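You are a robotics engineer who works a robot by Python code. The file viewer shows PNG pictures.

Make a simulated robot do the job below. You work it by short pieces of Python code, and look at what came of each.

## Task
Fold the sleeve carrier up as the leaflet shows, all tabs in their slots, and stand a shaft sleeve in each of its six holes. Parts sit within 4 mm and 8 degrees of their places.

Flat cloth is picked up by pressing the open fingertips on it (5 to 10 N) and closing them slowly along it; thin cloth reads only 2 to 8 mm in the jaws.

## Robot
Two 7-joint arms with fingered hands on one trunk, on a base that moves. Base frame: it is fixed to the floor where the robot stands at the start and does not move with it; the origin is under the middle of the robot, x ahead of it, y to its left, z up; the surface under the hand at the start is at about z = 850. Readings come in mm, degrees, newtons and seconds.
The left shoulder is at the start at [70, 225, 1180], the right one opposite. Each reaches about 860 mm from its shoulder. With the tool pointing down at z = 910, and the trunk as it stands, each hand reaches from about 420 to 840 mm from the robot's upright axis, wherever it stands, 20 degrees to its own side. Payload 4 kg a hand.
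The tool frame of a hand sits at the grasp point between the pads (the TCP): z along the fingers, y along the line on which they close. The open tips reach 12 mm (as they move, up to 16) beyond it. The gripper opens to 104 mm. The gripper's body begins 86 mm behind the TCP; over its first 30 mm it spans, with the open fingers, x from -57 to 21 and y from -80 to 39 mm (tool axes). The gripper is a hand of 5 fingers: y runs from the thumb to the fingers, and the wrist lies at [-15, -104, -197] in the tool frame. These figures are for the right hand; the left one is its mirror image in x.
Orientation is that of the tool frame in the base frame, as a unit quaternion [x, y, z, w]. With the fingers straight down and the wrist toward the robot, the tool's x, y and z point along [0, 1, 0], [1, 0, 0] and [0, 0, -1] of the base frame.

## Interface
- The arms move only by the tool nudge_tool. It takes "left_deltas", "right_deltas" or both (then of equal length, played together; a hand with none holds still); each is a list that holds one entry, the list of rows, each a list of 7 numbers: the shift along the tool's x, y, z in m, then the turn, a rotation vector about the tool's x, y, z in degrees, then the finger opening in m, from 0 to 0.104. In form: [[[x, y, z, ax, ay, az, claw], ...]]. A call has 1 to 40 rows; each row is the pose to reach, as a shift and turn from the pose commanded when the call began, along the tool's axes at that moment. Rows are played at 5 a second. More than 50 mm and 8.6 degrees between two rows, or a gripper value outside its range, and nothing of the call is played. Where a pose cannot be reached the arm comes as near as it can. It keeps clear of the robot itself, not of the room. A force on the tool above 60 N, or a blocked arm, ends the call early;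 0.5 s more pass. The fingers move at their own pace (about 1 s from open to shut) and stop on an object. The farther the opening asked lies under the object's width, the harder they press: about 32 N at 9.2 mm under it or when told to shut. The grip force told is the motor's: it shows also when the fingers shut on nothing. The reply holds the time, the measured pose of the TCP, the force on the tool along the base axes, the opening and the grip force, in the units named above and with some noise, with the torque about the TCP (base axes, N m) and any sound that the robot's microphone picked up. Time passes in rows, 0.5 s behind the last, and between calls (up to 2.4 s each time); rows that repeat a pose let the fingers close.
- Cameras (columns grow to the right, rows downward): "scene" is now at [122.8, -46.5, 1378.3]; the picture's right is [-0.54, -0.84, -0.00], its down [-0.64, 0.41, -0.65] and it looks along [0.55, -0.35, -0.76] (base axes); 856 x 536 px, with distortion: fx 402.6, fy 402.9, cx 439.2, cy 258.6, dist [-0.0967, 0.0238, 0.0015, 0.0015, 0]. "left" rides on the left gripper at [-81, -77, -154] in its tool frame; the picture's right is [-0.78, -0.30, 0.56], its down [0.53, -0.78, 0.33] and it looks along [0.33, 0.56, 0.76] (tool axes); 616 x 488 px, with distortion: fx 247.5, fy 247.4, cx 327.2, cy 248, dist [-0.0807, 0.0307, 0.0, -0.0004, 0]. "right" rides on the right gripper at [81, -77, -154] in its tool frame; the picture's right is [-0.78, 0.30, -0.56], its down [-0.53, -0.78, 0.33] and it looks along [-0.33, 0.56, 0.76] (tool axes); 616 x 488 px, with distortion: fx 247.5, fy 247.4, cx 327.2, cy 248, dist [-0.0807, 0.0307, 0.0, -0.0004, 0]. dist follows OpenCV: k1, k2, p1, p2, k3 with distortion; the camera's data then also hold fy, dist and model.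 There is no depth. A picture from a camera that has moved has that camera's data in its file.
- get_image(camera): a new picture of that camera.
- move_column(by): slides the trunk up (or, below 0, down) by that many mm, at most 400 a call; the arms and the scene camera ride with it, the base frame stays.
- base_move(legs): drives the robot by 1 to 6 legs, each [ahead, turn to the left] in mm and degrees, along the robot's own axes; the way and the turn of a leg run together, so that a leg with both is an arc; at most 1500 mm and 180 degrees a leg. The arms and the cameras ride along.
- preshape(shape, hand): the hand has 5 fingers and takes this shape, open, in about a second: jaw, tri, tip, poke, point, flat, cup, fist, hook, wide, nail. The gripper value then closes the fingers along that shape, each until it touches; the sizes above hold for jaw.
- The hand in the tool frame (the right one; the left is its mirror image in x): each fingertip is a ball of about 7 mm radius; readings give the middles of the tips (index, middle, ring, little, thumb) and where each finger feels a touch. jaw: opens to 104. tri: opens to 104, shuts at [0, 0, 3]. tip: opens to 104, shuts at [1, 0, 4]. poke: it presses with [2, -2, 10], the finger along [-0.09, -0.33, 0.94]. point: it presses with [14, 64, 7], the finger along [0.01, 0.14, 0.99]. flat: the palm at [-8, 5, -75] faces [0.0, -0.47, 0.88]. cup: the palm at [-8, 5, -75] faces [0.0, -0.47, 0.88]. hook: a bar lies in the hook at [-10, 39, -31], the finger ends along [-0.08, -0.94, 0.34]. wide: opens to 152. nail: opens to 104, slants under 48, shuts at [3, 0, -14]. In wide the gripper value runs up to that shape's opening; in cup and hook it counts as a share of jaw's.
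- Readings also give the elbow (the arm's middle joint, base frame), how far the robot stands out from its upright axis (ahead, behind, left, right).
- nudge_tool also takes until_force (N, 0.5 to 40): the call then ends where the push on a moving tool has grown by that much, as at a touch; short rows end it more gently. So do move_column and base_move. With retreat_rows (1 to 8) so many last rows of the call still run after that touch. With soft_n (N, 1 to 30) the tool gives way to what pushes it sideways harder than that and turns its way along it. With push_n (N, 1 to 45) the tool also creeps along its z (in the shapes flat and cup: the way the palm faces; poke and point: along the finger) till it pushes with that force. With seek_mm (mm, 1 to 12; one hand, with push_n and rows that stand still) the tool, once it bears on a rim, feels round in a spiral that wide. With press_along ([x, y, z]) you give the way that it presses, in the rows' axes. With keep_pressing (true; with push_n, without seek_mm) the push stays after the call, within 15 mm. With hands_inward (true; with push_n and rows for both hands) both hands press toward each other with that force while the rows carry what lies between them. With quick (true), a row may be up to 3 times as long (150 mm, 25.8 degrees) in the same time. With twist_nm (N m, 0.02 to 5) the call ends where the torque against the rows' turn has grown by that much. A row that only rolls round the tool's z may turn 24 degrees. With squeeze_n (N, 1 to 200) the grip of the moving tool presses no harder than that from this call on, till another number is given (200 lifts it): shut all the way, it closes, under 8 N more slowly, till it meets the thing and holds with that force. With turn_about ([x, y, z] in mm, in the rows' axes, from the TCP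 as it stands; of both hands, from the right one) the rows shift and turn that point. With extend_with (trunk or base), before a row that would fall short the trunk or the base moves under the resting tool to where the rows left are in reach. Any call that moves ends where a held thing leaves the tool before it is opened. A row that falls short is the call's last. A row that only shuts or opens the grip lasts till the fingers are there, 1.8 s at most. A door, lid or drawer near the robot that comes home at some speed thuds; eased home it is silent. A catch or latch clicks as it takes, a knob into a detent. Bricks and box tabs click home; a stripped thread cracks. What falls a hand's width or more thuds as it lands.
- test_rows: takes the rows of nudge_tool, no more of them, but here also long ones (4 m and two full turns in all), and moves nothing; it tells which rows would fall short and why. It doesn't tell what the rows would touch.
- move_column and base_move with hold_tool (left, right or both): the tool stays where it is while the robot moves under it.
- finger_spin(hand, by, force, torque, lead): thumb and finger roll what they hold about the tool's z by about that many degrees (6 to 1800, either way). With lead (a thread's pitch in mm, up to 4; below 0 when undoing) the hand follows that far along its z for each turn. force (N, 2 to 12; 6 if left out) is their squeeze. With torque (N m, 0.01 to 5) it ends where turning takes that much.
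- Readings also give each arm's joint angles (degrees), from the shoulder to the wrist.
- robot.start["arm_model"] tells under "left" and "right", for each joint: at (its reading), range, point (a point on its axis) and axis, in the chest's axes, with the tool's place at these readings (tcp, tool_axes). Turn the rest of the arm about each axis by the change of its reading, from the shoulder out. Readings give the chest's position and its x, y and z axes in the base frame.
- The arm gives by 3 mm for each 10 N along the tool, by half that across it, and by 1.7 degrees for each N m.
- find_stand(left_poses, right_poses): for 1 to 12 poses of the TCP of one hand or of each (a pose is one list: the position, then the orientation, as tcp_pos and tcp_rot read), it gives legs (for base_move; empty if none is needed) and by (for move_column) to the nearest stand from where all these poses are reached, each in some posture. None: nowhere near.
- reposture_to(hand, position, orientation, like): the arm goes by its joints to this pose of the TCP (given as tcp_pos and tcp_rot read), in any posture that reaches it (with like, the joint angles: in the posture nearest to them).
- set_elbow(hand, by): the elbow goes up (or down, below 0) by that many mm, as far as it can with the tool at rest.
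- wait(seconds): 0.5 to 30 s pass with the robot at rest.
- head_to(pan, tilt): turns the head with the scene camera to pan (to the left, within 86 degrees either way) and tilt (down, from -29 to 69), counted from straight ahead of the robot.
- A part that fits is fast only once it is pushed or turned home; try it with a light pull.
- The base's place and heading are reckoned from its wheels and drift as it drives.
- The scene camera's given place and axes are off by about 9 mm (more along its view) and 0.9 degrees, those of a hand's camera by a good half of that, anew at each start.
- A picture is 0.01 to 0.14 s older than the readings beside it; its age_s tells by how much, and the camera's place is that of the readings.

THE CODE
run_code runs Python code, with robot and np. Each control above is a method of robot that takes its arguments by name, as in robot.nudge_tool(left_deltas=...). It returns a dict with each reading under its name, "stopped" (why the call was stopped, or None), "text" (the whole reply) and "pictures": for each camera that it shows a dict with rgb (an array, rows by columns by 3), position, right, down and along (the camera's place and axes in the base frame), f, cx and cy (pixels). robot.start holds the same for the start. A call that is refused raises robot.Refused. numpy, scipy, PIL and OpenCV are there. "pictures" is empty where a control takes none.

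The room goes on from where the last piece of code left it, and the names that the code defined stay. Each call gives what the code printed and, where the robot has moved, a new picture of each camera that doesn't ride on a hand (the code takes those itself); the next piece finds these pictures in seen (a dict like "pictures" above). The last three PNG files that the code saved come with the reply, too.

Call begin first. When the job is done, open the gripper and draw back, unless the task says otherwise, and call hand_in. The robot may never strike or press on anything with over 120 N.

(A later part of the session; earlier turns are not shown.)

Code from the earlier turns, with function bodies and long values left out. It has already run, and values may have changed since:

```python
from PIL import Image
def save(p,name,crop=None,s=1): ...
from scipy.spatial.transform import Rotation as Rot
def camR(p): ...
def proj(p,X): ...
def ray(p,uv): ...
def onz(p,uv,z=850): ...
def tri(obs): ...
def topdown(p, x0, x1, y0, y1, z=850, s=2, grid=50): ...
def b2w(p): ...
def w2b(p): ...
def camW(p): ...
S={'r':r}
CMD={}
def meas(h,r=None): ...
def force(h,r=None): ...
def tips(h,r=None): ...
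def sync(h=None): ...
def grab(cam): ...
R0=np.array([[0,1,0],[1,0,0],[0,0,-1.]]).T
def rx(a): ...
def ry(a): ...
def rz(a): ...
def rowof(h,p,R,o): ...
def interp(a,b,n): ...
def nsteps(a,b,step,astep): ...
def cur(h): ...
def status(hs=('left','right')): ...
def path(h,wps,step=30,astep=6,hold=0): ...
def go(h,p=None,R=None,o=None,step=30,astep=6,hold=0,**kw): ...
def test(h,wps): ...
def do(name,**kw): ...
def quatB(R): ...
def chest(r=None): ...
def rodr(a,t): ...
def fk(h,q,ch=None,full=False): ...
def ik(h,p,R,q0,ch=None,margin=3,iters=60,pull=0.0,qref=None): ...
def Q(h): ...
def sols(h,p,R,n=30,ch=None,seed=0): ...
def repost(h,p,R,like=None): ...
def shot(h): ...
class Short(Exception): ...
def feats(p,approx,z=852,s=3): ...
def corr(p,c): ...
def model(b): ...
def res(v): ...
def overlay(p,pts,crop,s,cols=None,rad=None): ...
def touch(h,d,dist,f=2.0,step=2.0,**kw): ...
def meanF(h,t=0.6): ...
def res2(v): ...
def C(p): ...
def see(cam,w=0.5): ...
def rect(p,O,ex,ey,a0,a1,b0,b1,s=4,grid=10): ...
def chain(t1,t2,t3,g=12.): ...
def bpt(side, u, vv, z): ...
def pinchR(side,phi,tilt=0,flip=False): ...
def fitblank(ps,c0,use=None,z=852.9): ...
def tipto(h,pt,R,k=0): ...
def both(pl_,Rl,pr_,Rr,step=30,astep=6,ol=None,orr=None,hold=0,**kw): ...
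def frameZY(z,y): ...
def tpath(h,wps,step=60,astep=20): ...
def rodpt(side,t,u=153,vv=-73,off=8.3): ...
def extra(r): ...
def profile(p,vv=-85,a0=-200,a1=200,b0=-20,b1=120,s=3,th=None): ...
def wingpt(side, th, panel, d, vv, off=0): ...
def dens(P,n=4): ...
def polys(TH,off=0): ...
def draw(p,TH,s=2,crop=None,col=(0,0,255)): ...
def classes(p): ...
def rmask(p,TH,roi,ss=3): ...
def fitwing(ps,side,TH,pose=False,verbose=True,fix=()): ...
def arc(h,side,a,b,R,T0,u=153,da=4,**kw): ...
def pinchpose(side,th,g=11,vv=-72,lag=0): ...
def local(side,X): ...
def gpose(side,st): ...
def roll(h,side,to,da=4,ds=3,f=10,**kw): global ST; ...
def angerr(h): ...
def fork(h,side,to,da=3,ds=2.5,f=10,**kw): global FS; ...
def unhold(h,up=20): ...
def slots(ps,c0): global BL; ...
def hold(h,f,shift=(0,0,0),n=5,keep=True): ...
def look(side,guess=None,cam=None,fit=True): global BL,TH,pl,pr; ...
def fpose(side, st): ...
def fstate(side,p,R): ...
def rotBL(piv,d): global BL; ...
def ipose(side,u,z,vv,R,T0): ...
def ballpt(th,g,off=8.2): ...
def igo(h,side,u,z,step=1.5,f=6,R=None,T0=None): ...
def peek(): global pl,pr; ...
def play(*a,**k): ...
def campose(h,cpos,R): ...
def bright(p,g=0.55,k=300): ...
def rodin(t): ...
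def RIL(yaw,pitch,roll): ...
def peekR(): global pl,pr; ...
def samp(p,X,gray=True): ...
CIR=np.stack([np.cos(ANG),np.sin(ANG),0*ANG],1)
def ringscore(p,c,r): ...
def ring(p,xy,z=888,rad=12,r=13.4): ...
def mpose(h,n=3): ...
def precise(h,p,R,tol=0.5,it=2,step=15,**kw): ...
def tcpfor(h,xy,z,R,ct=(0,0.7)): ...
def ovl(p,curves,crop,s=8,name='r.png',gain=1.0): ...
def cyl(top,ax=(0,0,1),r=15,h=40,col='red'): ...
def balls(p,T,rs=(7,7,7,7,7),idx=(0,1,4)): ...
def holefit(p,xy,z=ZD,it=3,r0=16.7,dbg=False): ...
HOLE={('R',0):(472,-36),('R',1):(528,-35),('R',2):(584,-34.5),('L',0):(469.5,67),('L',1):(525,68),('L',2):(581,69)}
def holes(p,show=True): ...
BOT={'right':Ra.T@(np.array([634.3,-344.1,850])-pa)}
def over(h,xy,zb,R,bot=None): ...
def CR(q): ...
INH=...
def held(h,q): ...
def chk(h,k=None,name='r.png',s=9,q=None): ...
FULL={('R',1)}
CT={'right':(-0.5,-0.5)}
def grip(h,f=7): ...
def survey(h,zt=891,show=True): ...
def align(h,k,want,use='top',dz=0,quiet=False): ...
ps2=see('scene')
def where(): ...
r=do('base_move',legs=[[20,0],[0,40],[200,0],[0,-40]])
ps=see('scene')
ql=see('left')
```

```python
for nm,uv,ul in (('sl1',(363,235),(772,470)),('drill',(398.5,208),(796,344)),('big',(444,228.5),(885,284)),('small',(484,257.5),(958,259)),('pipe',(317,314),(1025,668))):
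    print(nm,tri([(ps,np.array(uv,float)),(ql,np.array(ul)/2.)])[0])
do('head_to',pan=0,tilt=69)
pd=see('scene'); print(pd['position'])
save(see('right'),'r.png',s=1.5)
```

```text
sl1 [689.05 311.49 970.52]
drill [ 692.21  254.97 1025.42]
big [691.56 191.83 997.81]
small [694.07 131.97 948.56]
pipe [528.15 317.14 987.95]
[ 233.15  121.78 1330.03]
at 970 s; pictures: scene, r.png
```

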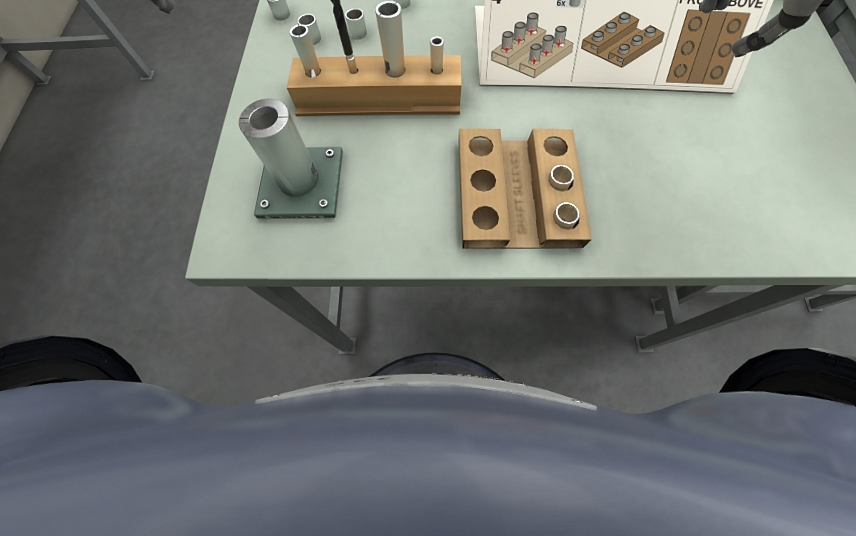

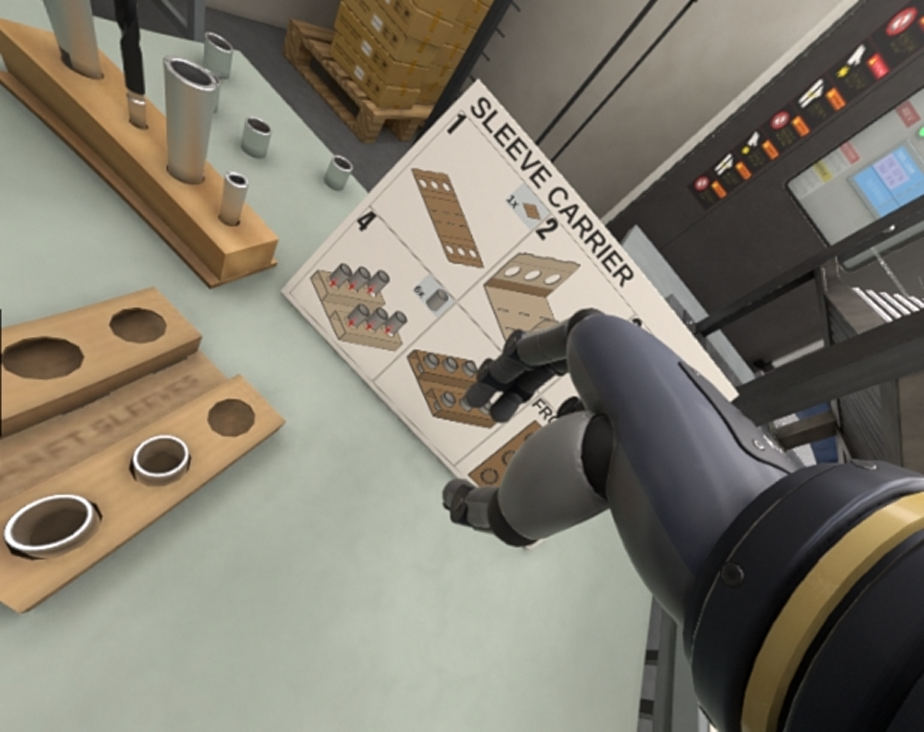

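```python
do('head_to',pan=10,tilt=48)
r=do('base_move',legs=[[45,0]]); sync(); print(where(),r['stopped'])
OBST={'sl1':(689,311.5,972,14),'drill':(691,254,1030,8),'big':(691,192,1000,19),'small':(693,132,950,11),'pipe':(528,317,989,30)}
def dob(P,ob):
    x,y,zt,r=ob; dh=np.maximum(np.hypot(P[:,0]-x,P[:,1]-y)-r,0); dv=np.maximum(P[:,2]-zt,0); return np.hypot(dh,dv)
def dleaf(P):
    # leaflet plane segment, y from -356 to 68
    t=np.clip(((P[:,0]-719)*141+(P[:,2]-852)*265)/(141**2+265**2),0,1)
    return np.sqrt((P[:,0]-719-141*t)**2+(P[:,2]-852-265*t)**2+np.maximum(P[:,1]-68,0)**2)
def clear(p,R,elb,h='left',sleeve=False):
    sx=-1 if h=='left' else 1
    T=lambda x,y,z:p+R@np.array([sx*x,y,z],float)
    caps={'forearm':(elb,T(-15,-104,-197),52),'wrist':(T(-15,-104,-197),T(-15,-45,-125),45),'palm':(T(-18,-45,-125),T(-18,10,-85),42),
          'fing':(T(-18,25,-70),T(-15,25,-30),35),'thumb':(T(5,-45,-80),T(0,-33,0),20),'tip':(T(0,30,0),T(0,30,-20),18),'cam':(T(81,-77,-164),T(88,-88,-178),28)}
    if sleeve: caps['sleeve']=(T(0,0,0),T(0,0,24),21)
    best=(1e9,)
    for n,(a,b,r) in caps.items():
        P_=a+np.linspace(0,1,25)[:,None]*(b-a)
        for m,ob in OBST.items():
            d=dob(P_,ob).min()-r
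            if d<best[0]: best=(round(d),n,m)
        d=dleaf(P_).min()-r
        if d<best[0]: best=(round(d),n,'leaflet')
    return best
def elbow(h='left'): return b2w(np.array(S['r'][h+'_elbow'],float))
SLV={'C':(912,200),'D':(833,270),'E':(820,347),'F':(885,414)}
for n,xy in SLV.items():
    for yaw in (-30,-15,0,15):
        R_=rz(yaw)@R0; P_=np.array([*xy,887.])
        q_=ik('left',P_,R_,np.array([75,35,-80,70,70,-55,25.]))
        print(n,yaw,clear(P_,R_,np.array([480,470,1120.])),q_ if not isinstance(q_,tuple) else (np.round(q_[0]),q_[1:]))
```

```text
[165.48 124.78   0.3 ] None
C -30 (44, 'forearm', 'drill') (array([ 77.,  13., -79.,  46.,  75., -50.,   2.]), (np.float64(0.07289231757221405), np.float64(0.005839102650177724)))
C -15 (30, 'forearm', 'drill') (array([ 78.,  14., -83.,  51.,  62., -52.,  28.]), (np.float64(0.03095236261546413), np.float64(0.004679979683690611)))
C 0 (17, 'cam', 'leaflet') (array([ 79.,  11., -85.,  52.,  53., -59.,  49.]), (np.float64(0.0035375252962660604), np.float64(0.0007358951775153491)))
C 15 (1, 'cam', 'leaflet') (array([ 79.,   7., -86.,  49.,  47., -66.,  65.]), (np.float64(0.005884639073682458), np.float64(0.0010249906547818608)))
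D -30 (9, 'cam', 'drill') (array([ 75.,  36., -81.,  79.,  68., -51.,  16.]), (np.float64(0.06770407883292982), np.float64(0.004817442759577505)))
D -15 (31, 'cam', 'drill') (array([ 76.,  35., -84.,  82.,  56., -56.,  40.]), (np.float64(0.00037969206986597856), np.float64(0.00015520208080179476)))
D 0 (16, 'forearm', 'drill') (array([ 76.,  32., -85.,  84.,  48., -65.,  59.]), (np.float64(0.00394280699526442), np.float64(0.0011150095413664136)))
D 15 (8, 'forearm', 'drill') (array([ 77.,  29., -85.,  82.,  43., -75.,  75.]), (np.float64(0.004786716411431663), np.float64(0.001816093599047213)))
E -30 (33, 'cam', 'drill') (array([ 73.,  45., -79.,  82.,  75., -50.,   7.]), (np.float64(0.0004929844413888114), np.float64(0.00019804008384213635)))
E -15 (17, 'cam', 'drill') (array([ 74.,  45., -82.,  86.,  61., -53.,  32.]), (np.float64(0.1429388578967573), np.float64(0.015179133394612842)))
E 0 (20, 'cam', 'drill') (array([ 75.,  43., -84.,  89.,  50., -61.,  54.]), (np.float64(0.1034713923503186), np.float64(0.014055000855877083)))
E 15 (41, 'wrist', 'sl1') (array([ 76.,  40., -84.,  89.,  45., -71.,  70.]), (np.float64(0.16524706406347506), np.float64(0.018418517653480737)))
F -30 (99, 'cam', 'sl1') (array([ 74.,  38., -75.,  55.,  88., -52., -19.]), (np.float64(0.028749322324549496), np.float64(0.0021671928648256656)))
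F -15 (96, 'cam', 'sl1') (array([ 75.,  40., -78.,  63.,  74., -50.,   9.]), (np.float64(0.15615230715223521), np.float64(0.02980906810880053)))
F 0 (97, 'cam', 'drill') (array([ 76.,  40., -82.,  67.,  61., -53.,  34.]), (np.float64(0.0007245167800861945), np.float64(0.0002618076909923637)))
F 15 (100, 'forearm', 'sl1') (array([ 77.,  38., -83.,  68.,  52., -61.,  54.]), (np.float64(0.000462101873271596), np.float64(0.00010864843899929039)))
at 973 s; pictures: scene
```

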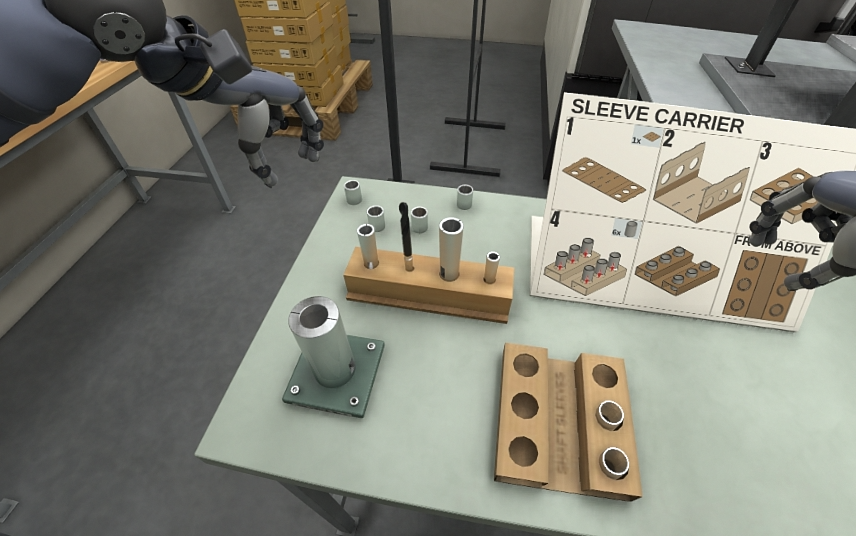

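```python
def safe(h,wps,minc=15,sleeve=False,step=25):
    # clearance along a polyline, elbow assumed to follow half the hand's shift
    p0,R0_=CMD[h]; e0=elbow(h); worst=(1e9,)
    a,Ra_=p0,R0_
    for b,Rb_ in wps:
        b=np.array(b,float)
        rv=Rot.from_matrix(Rb_@Ra_.T).as_rotvec()
        for t in np.linspace(0,1,12):
            P_=a+(b-a)*t; R_=Rot.from_rotvec(rv*t).as_matrix()@Ra_
            c=clear(P_,R_,e0+(P_-p0)*[0.6,0.5,0.5],h,sleeve)
            if c[0]<worst[0]: worst=c+(np.round(P_),)
        a,Ra_=b,Rb_
    t_=tpath(h,[(np.array(b,float),R_) for b,R_ in wps])
    print('clear',worst,'|',t_)
    if worst[0]<minc or 'every row is in reach' not in t_: raise RuntimeError('not safe')
    return play(**{h:path(h,[(np.array(b,float),R_) for b,R_ in wps],step=step)})
RF=rz(-15)@R0
safe('left',[((850,445,1050),RF),((868,452,955),RF)])
q1=see('left'); save(q1,'l.png',s=2)
for n,xy in SLV.items():
    c_,r_,s_=ring(q1,xy,z=888.5,rad=12); print(n,c_,r_,s_)
print(elbow())
```

```text
clear (105, 'tip', 'sl1', array([ 673.,  389., 1082.])) | every row is in reach
L p [866.5 452.6 953.7] dcmd [-1.5  0.6 -1.3] dang 0.3 F [-0.6 -0.9 -0.9] w 47.8 g 0.0 q [ 78  47 -74  69  76 -58   6]
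C [912.34 199.24 888.5 ] 13.84880129871324 76.31170359325517
D [832.61 269.2  888.5 ] 13.762121336256886 101.70181063358203
E [820.16 346.09 888.5 ] 13.756975452647243 110.47803563193244
F [884.24 412.64 888.5 ] 13.86598165092828 50.01038706117049
[ 475.24  579.43 1133.1 ]
at 976 s; pictures: scene, l.png
```

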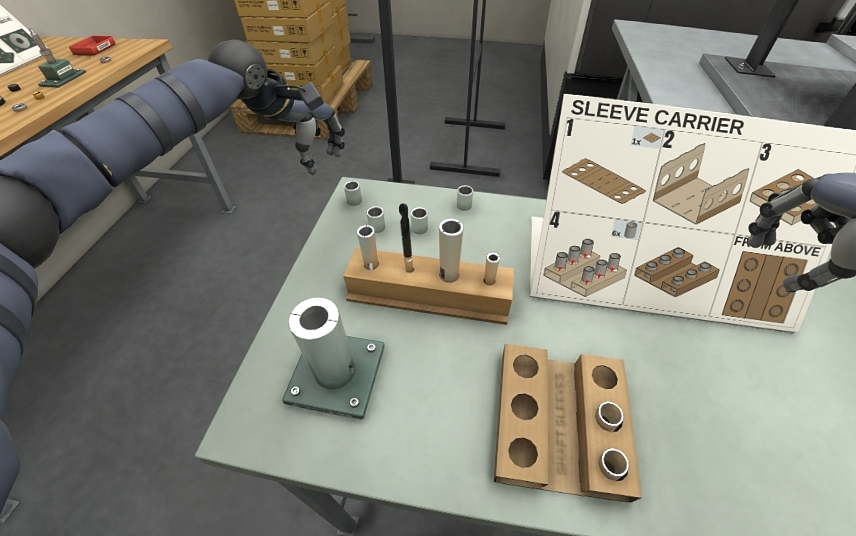

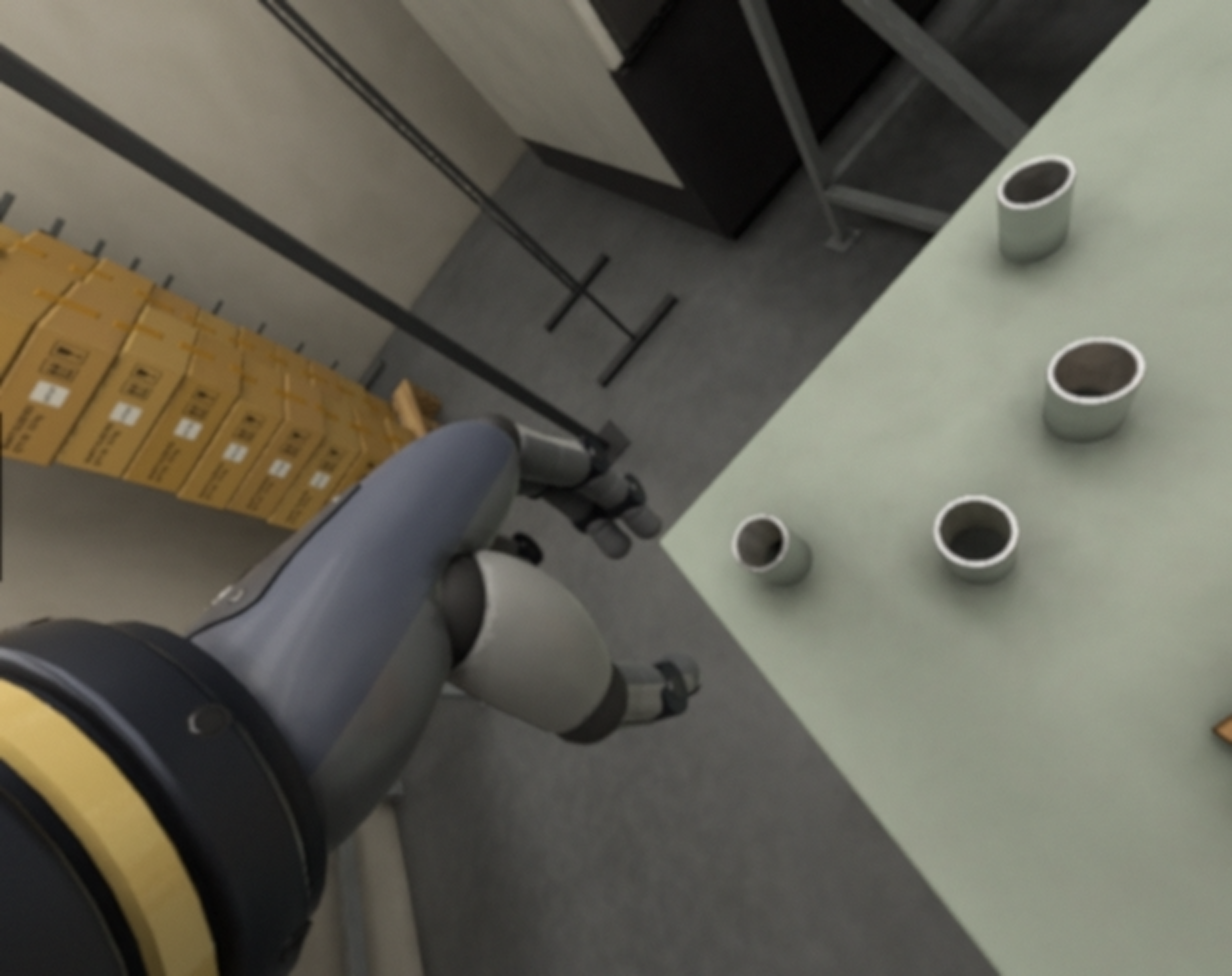

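```python
SLV={'C':(912.2,199.5),'D':(832.7,269.4),'E':(820.1,346.3),'F':(884.4,412.9)}
CT['left']=(0,-1.0); OFFS={}
safe('left',[(tcpfor('left',SLV['F'],930,RF,CT['left']),RF)])
print(precise('left',tcpfor('left',SLV['F'],908,RF,CT['left']),RF,step=8))
qq=see('left')
print(precise('left',tcpfor('left',SLV['F'],887,RF,CT['left']),RF,step=5))
q_=see('left')
Tm=np.mean([ (do('wait',seconds=0.5),tips('left'))[1] for i in range(3)],0)
cF=np.array([*SLV['F'],888.3])
a=ovl(qq,cyl(cF,h=38.3),(290,230,410,360),gain=1.4,s=6,name=None)
b=ovl(q_,cyl(cF,h=38.3)+balls(q_,Tm),(280,230,400,360),gain=1.4,s=6,name=None)
Image.fromarray(np.hstack([a,b])).save('l.png')
```

```text
clear (116, 'cam', 'drill', array([885., 413., 930.])) | every row is in reach
L p [883.9 411.8 927.9] dcmd [-1.5 -0.8 -2.1] dang 0.4 F [-0.1 -0.2 -0.5] w 47.8 g 0.0 q [ 77  41 -75  65  72 -56   9]
[ 0.14  0.72 -0.75]
[ 0.37 -0.26 -0.4 ]
at 988 s; pictures: scene, l.png
```

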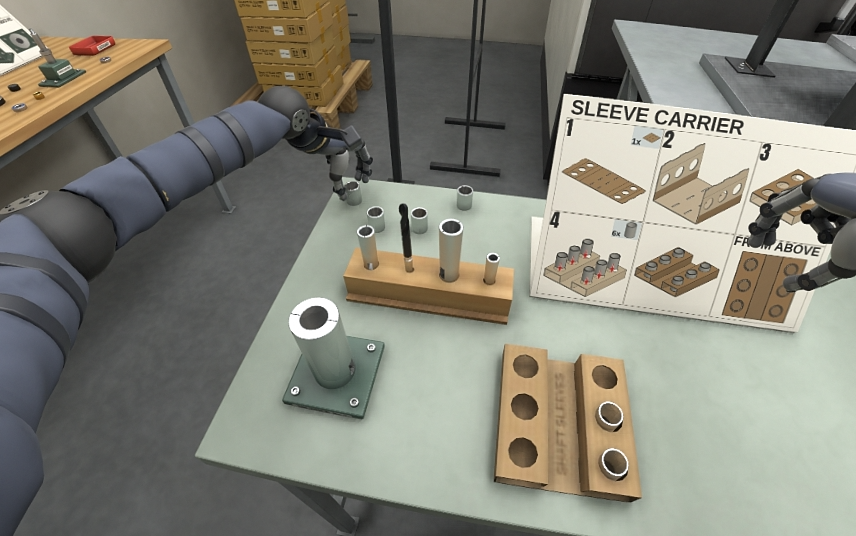

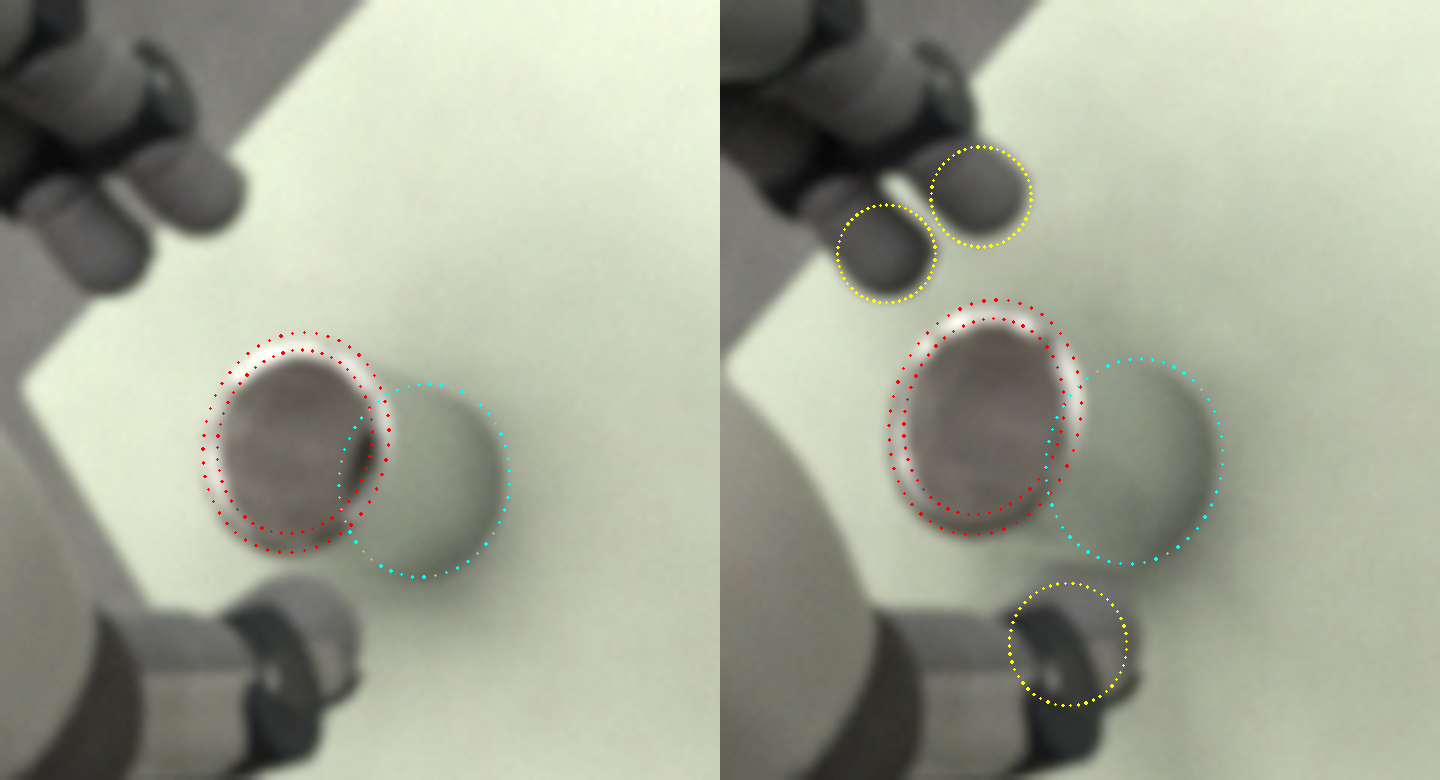

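```python
grip('left')
qaL=see('left')
cF=np.array([884.1,412.7,888.3])
INH['left']=dict(bot=CR(qaL).T@(cF-[0,0,38.3]-qaL['position']),top=CR(qaL).T@(cF-qaL['position']))
pa,Ra=qaL['tcp']; BOT['left']=Ra.T@(cF-[0,0,38.3]-pa); print(BOT)
K0=chk('left',q=qaL,name=None,s=7)
go('left',CMD['left'][0]+[0,0,24],step=6)
K=chk('left',name=None,s=7)
Image.fromarray(np.hstack([K0['im'],K['im']])).save('l.png')
```

```text
L p [885.  412.8 887.3] dcmd [-0.3 -0.7 -0.8] dang 0.2 F [ 0.8  0.3 -0.3] w 23.4 g 6.4 q [ 73  40 -74  63  71 -51   8]
[[-5.9, 13.6, 3.3], [6.3, 13.9, 4.0], None, None, [-1.8, -13.9, 3.1]]
{'right': array([-0.62,  0.17, 36.7 ]), 'left': array([-0.41, -0.73, 37.3 ])}
top [884.1 412.7 888.3] bottom [884.1 412.7 850. ] hole None touch [[-5.8, 13.7, 3.7], [7.6, 13.7, 3.8], None, None, [-0.6, -14.1, 2.7]] w 23.4
L p [884.4 413.2 912. ] dcmd [-1.  -0.3 -0. ] dang 0.2 F [-0.1 -0.2 -0.2] w 24.6 g 6.8 q [ 76  41 -76  64  73 -53   9]
top [882.3 413.  912.1] bottom [882.3 412.9 873.8] hole None touch [[-6.4, 12.7, 4.4], [6.7, 13.3, 3.7], None, None, [-1.5, -13.6, 2.5]] w 24.6
at 993 s; pictures: scene, l.png
```

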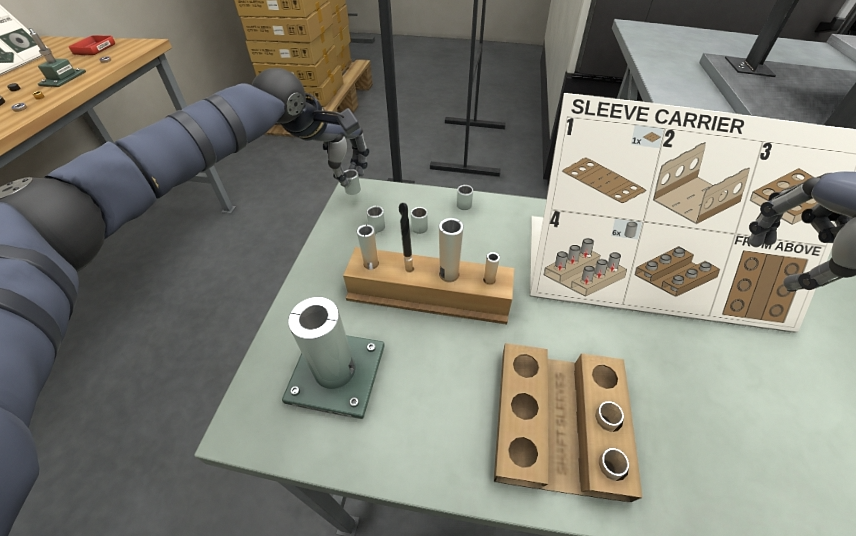

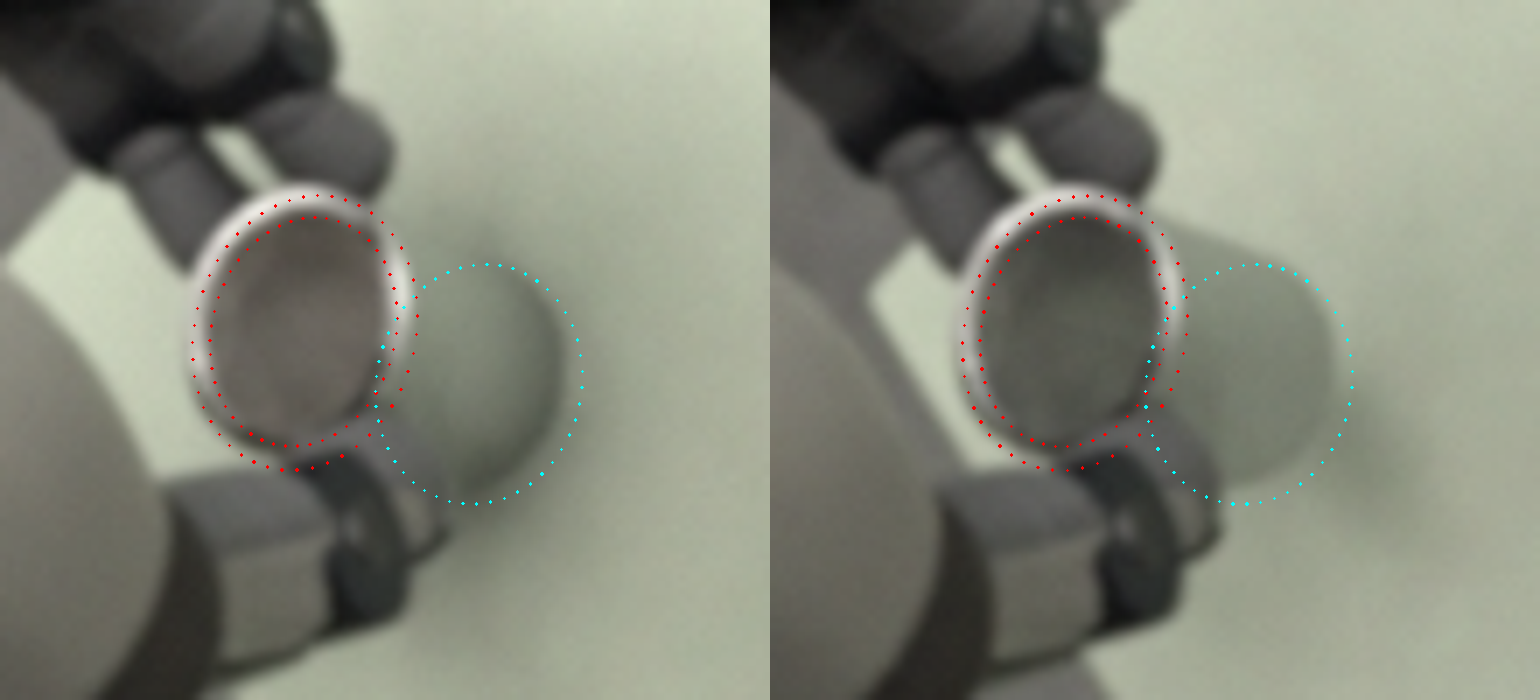

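```python
def inh_shift(h,q,dtop,dbot):
    tp,b=held(h,q)
    for nm,X_,d in (('top',tp,dtop),('bot',b,dbot)):
        uv=proj(q,X_[None])[0]+np.array(d,float); Y_=onz(q,uv,X_[2])
        INH[h][nm]=CR(q).T@(Y_-q['position'])
    tp2,b2=held(h,q); print('moved',np.round(tp2-tp,1),np.round(b2-b,1),'tilt',np.round(np.degrees((tp2-b2)[:2]/38.3),1))
inh_shift('left',K['q'],(-0.7,-1.0),(-1.8,-1.2))
INH0={h:dict(v_) for h,v_ in INH.items()}
safe('left',[((875,415,980),RF),((820,420,1085),RF),((720,330,1095),rz(-25)@R0)],sleeve=True,step=18)
print(tpath('right',[(CMD['right'][0]+[0,-110,0],CMD['right'][1])]))
go('right',CMD['right'][0]+[0,-110,0])
r=do('base_move',legs=[[-170,0]]); sync(); print(where(),r['stopped']); status()
do('head_to',pan=-2,tilt=45)
```

```text
moved [1.1 0.  0. ] [2.1 0.7 0. ] tilt [-1.4 -0.9]
clear (63, 'sleeve', 'drill', array([ 720.,  330., 1095.])) | every row is in reach
L p [ 720.1  331.2 1093.6] dcmd [ 0.1  1.2 -1.4] dang 0.3 F [-0.   0.6 -0.9] w 24.0 g 7.4 q [ 90  54 -69 107  79 -77  28]
every row is in reach
R p [ 638.6 -269.6 1071.7] dcmd [ 2.6  0.2 -0.5] dang 0.2 F [ 0.5  0.1 -0.2] w 37.0 g 0.0 q [ 91  96 -77 117  94 -55   4]
[ -0.75 124.93   0.4 ] None
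L p [ 553.9  329.7 1093.1] dcmd [0. 0. 0.] dang 0.0 F [-0.1  0.1 -1.4] w 24.0 g 7.1 q [ 90  54 -69 107  79 -77  28]
R p [ 472.2 -270.2 1071.8] dcmd [0. 0. 0.] dang 0.0 F [ 0.2  0.9 -0.1] w 37.0 g 0.1 q [ 91  96 -77 117  94 -55   4]
at 1002 s; pictures: scene
```

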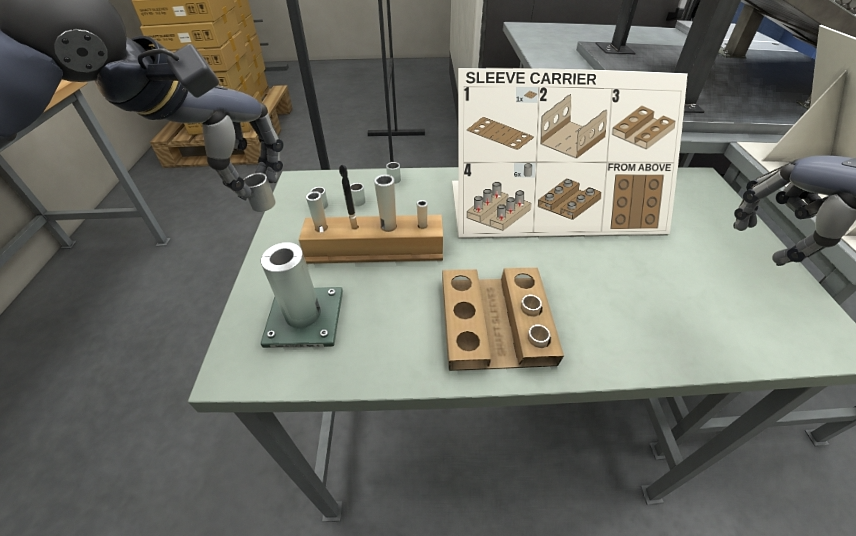

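```python
RP=rz(-48)@R0
safe('left',[((570,150,1060),rz(-40)@R0),((600,10,960),RP)],sleeve=True,step=18)
HOLE.update({('R',0):(470.5,-37.3),('R',1):(526.1,-36.0),('R',2):(581.7,-34.6),('L',0):(467.5,66.35),('L',1):(523.0,67.8),('L',2):(578.65,69.3)})
q_=see('left'); H=holes(q_)
ovl(q_,[(f_[0]+CIR*f_[1],'red') for f_ in H.values()],(230,100,600,440),s=3,gain=1.3,name='l.png'); print(elbow())
```

```text
clear (52, 'sleeve', 'pipe', array([ 558.,  281., 1084.])) | every row is in reach
L p [600.2  11.2 959.9] dcmd [ 0.2  1.2 -0.1] dang 0.3 F [ 0.4 -0.9  0.2] w 25.1 g 6.6 q [ 81   7 -80  74  67 -61  21]
('R', 0) [471.5 -35. ] 17.7 55
('R', 1) [528.4 -35.4] 17.8 47
('R', 2) [582.6 -33.6] 16.8 72
('L', 0) [468.4  66.3] 16.7 72
('L', 1) [523.6  68.1] 16.7 72
('L', 2) [579.2  69.9] 16.9 72
[ 397.14  373.76 1129.6 ]
at 1007 s; pictures: scene, l.png
```

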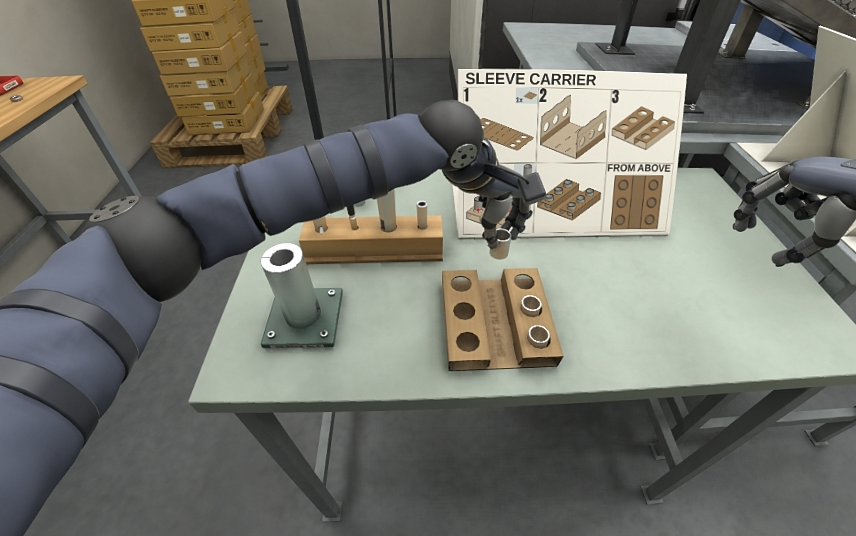

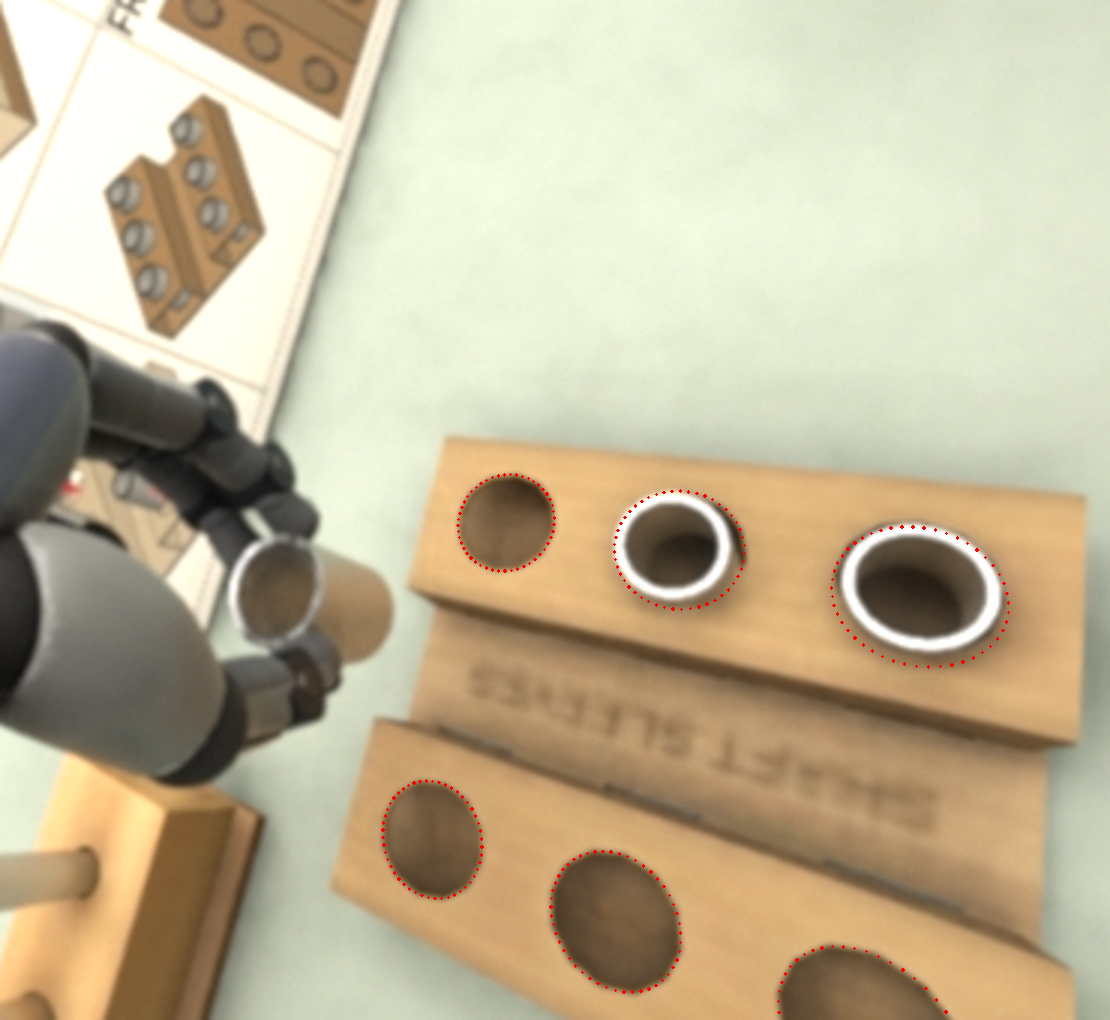

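```python
def reg(H,skip=()):
    H={k:v_ for k,v_ in H.items() if k not in FULL and k not in skip and v_[2]>=50}
    A_=np.array([HOLE[k] for k in H]); B_=np.array([H[k][0][:2] for k in H])
    w=1
    if len(H)>=2:
        a=(A_-A_.mean(0))@[1,1j]; b=(B_-B_.mean(0))@[1,1j]; w=(b*a.conj()).sum(); w/=abs(w)
    for k in HOLE:
        z_=((np.array(HOLE[k])-A_.mean(0))@[1,1j])*w; HOLE[k]=tuple(B_.mean(0)+[z_.real,z_.imag])
    print('reg n',len(H),'shift',np.round(B_.mean(0)-A_.mean(0),1),'rot',round(np.degrees(np.angle(w)),2))
reg(H)
def updbot(h):
    q=see(h); pt,Rt_=q['tcp']; BOT[h]=Rt_.T@(held(h,q)[1]-pt); return BOT[h]
print(updbot('left'))
k=('R',2)
safe('left',[(over('left',HOLE[k],905,RP),RP)],sleeve=True,step=15)
go('left',over('left',HOLE[k],881.5,RP),RP,step=6,hold=1)
K=chk('left',k,name='l.png')
```

```text
reg n 4 shift [0.8 0.5] rot 0.32
[ 2.08  1.83 37.37]
clear (106, 'fing', 'small', array([600.,  10., 960.])) | every row is in reach
L p [579.5 -33.3 942.9] dcmd [-0.6  0.6  0.5] dang 0.3 F [-0.1 -0.6  0.3] w 22.5 g 6.6 q [ 80   1 -82  72  63 -60  26]
L p [580.4 -33.9 918.4] dcmd [ 0.2  0.1 -0.5] dang 0.3 F [-0.8 -0.9 -1.5] w 22.5 g 6.6 q [ 78   0 -83  71  61 -59  26]
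others 2 shift [-1.3  0.4] own fit (array([581.6, -33.2]), 40)
top [580.8 -33.8 920. ] bottom [582.  -33.9 881.7] hole [581.6 -33.5] touch [[-5.8, 13.0, 3.5], [6.5, 14.3, 3.7], None, None, [-1.1, -14.2, 2.3]] w 22.5
at 1011 s; pictures: scene, l.png
```

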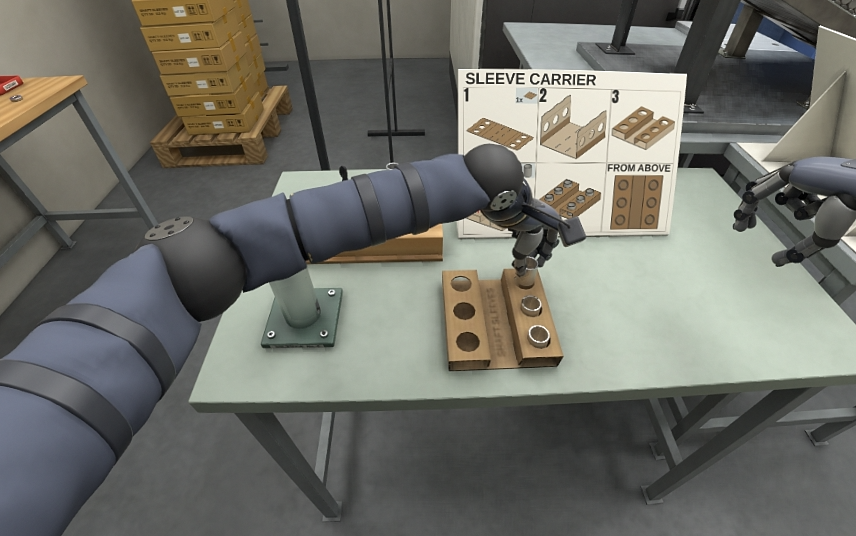

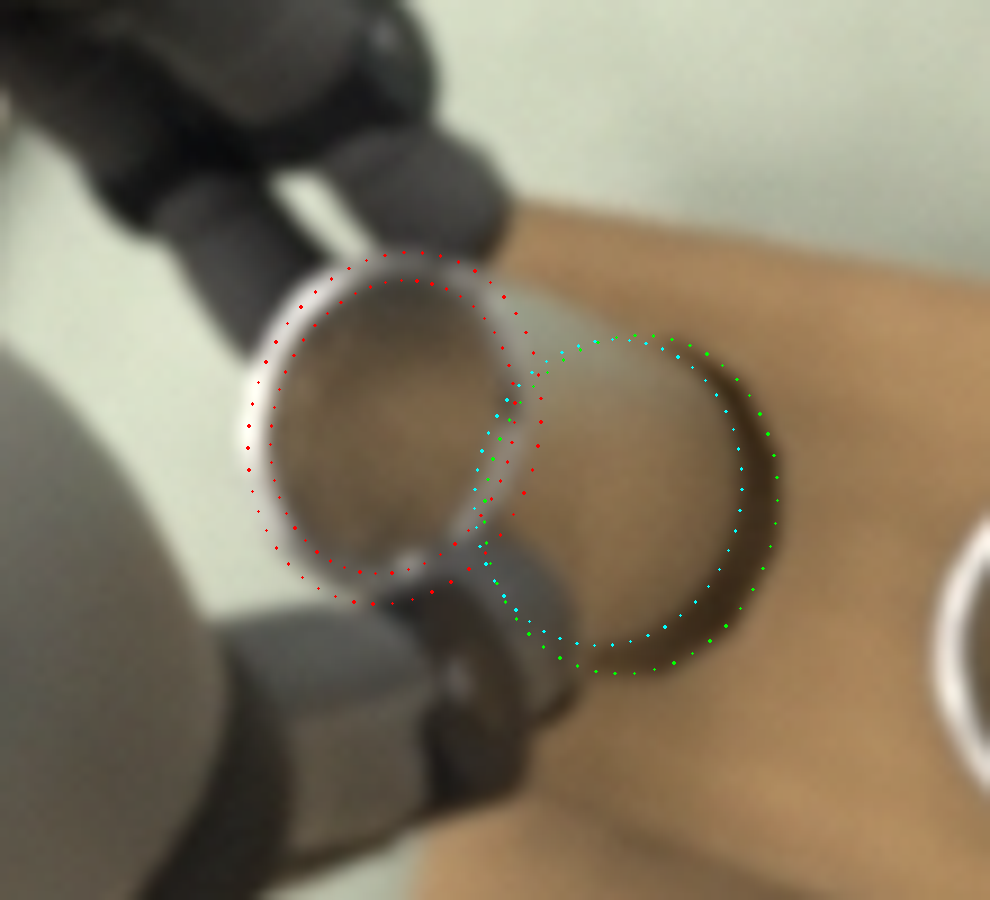

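```python
go('left',CMD['left'][0]+[-0.8,0.9,-1],hold=1,quiet=True)
r=go('left',CMD['left'][0]+[0,0,-10],step=1.5,until_force=3)
K0=chk('left',k,name=None,s=7)
if not r['stopped']:
    r=go('left',CMD['left'][0]+[0.3,0.4,-13],step=2.5,until_force=3)
K=chk('left',k,name=None,s=7)
Image.fromarray(np.hstack([K0['im'],K['im']])).save('l.png')
```

```text
L p [577.9 -33.4 908.8] dcmd [-1.4 -0.4  0.9] dang 0.3 F [ 0.5  0.7 -0.9] w 23.5 g 7.0 q [ 77   1 -84  71  61 -57  26]
others 2 shift [-1.6 -0.2] own fit (array([581.3, -33.8]), 26)
top [578.8 -33.5 909.1] bottom [580.  -33.6 870.8] hole [581.3 -34.1] touch [[-5.6, 14.6, 3.7], [6.6, 14.0, 3.8], None, None, [-0.8, -14.2, 3.4]] w 23.5
L p [579.7 -32.7 893.6] dcmd [ 0.1 -0.1 -1.3] dang 0.3 F [ 0.3  0.7 -0.5] w 23.7 g 6.9 q [ 76   1 -85  70  60 -56  26]
others 2 shift [-2.  -1.2] own fit (array([581.9, -34.3]), 11)
top [579.7 -33.5 895.6] bottom [580.9 -33.7 857.3] hole [580.9 -35.1] touch [[-6.2, 13.9, 4.5], [7.2, 14.2, 2.7], None, None, [-1.5, -14.1, 3.1]] w 23.7
at 1016 s; pictures: scene, l.png
```

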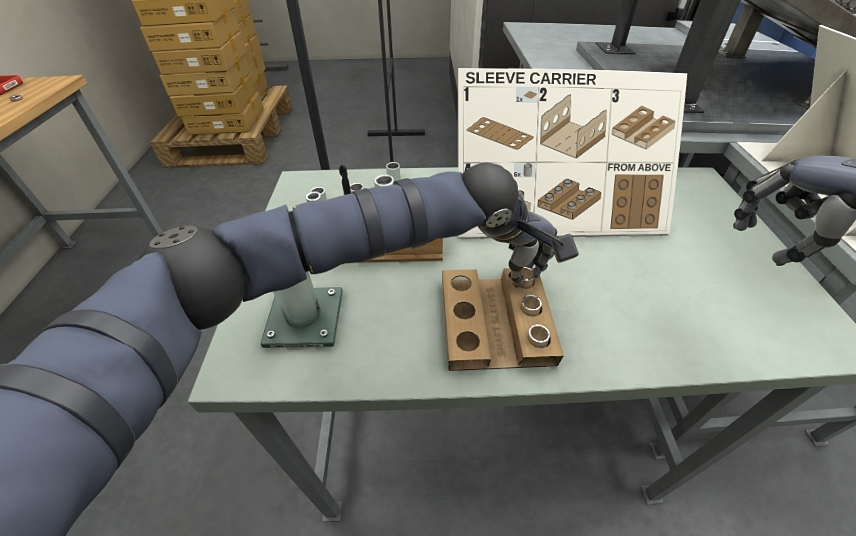

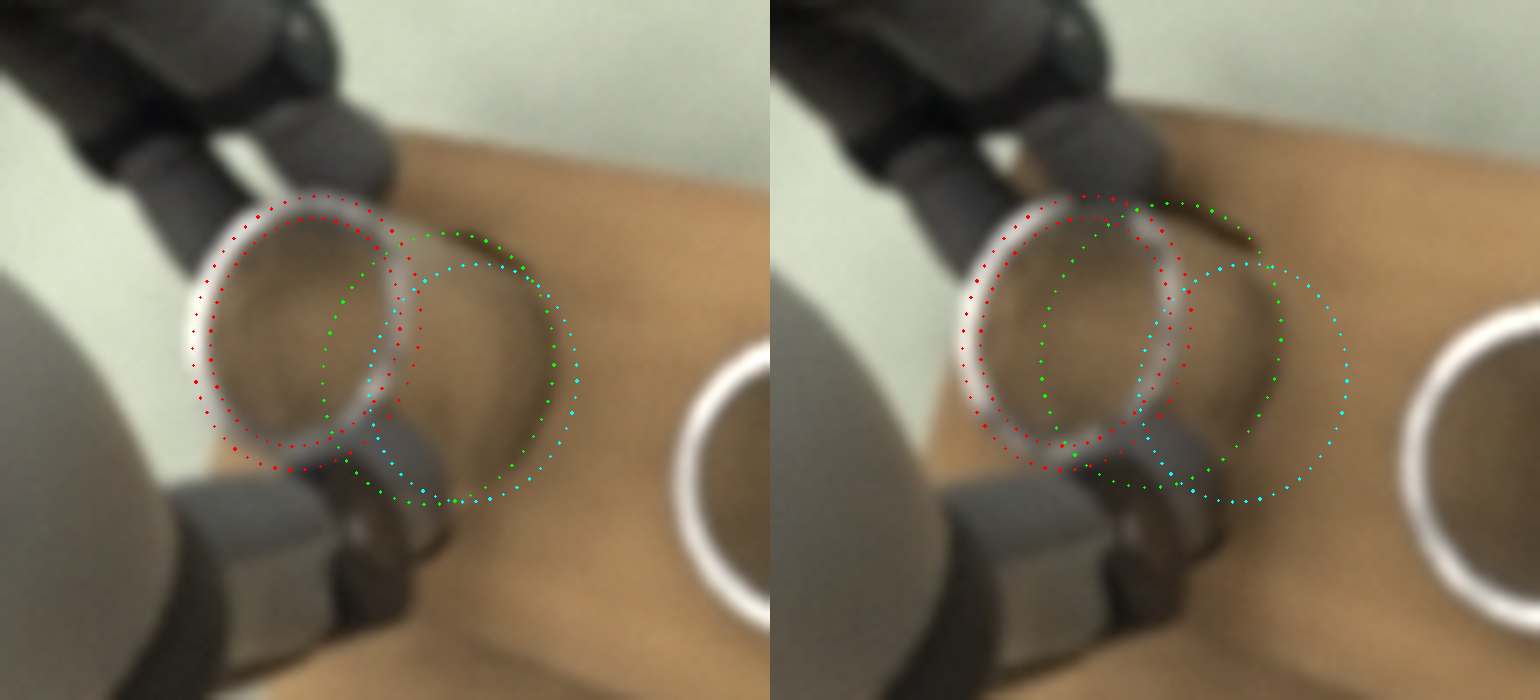

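```python
def setdown(h,k,dz,dxy=(0,0),look=(600,10,960)):
    r=go(h,CMD[h][0]+[dxy[0],dxy[1],-dz],step=0.8,until_force=2.5)
    go(h,o=37,hold=4)
    print('touch',S['r'].get(h+'_touch'))
    go(h,CMD[h][0]+[0,0,45],step=6,quiet=True)
    FULL.add(k)
    go(h,look,step=20,quiet=True)
    return survey(h)
q_,o_=setdown('left',k,4.5,look=(615,10,960)); save(q_,'l.png',crop=(250,150,616,460),s=3)
```

```text
L p [579.  -31.3 892. ] dcmd [-0.6  1.3  1.6] dang 0.3 F [0.1 0.8 0. ] w 23.7 g 7.5 q [ 76   1 -85  70  60 -56  26]
L p [578.3 -31.1 892.3] dcmd [-1.4  1.5  1.9] dang 0.3 F [-0.7 -0.2  2.4] w 34.4 g 0.0 q [ 76   1 -85  70  60 -56  26]
touch [None, None, None, None, [-4.4, -29.7, 12.5]]
('R', 0) off [0.3 2.3] r 13.8 score 134 cam rel [28. 47.]
('R', 1) off [0.6 1.7] r 13.8 score 125 cam rel [-28.  46.]
('R', 2) off [-0.2  1.2] r 13.7 score 115 cam rel [-83.  44.]
n 3 scale 0.998 rot -0.05 shift [-2.7 -0.1]
at 1023 s; pictures: scene, l.png
```

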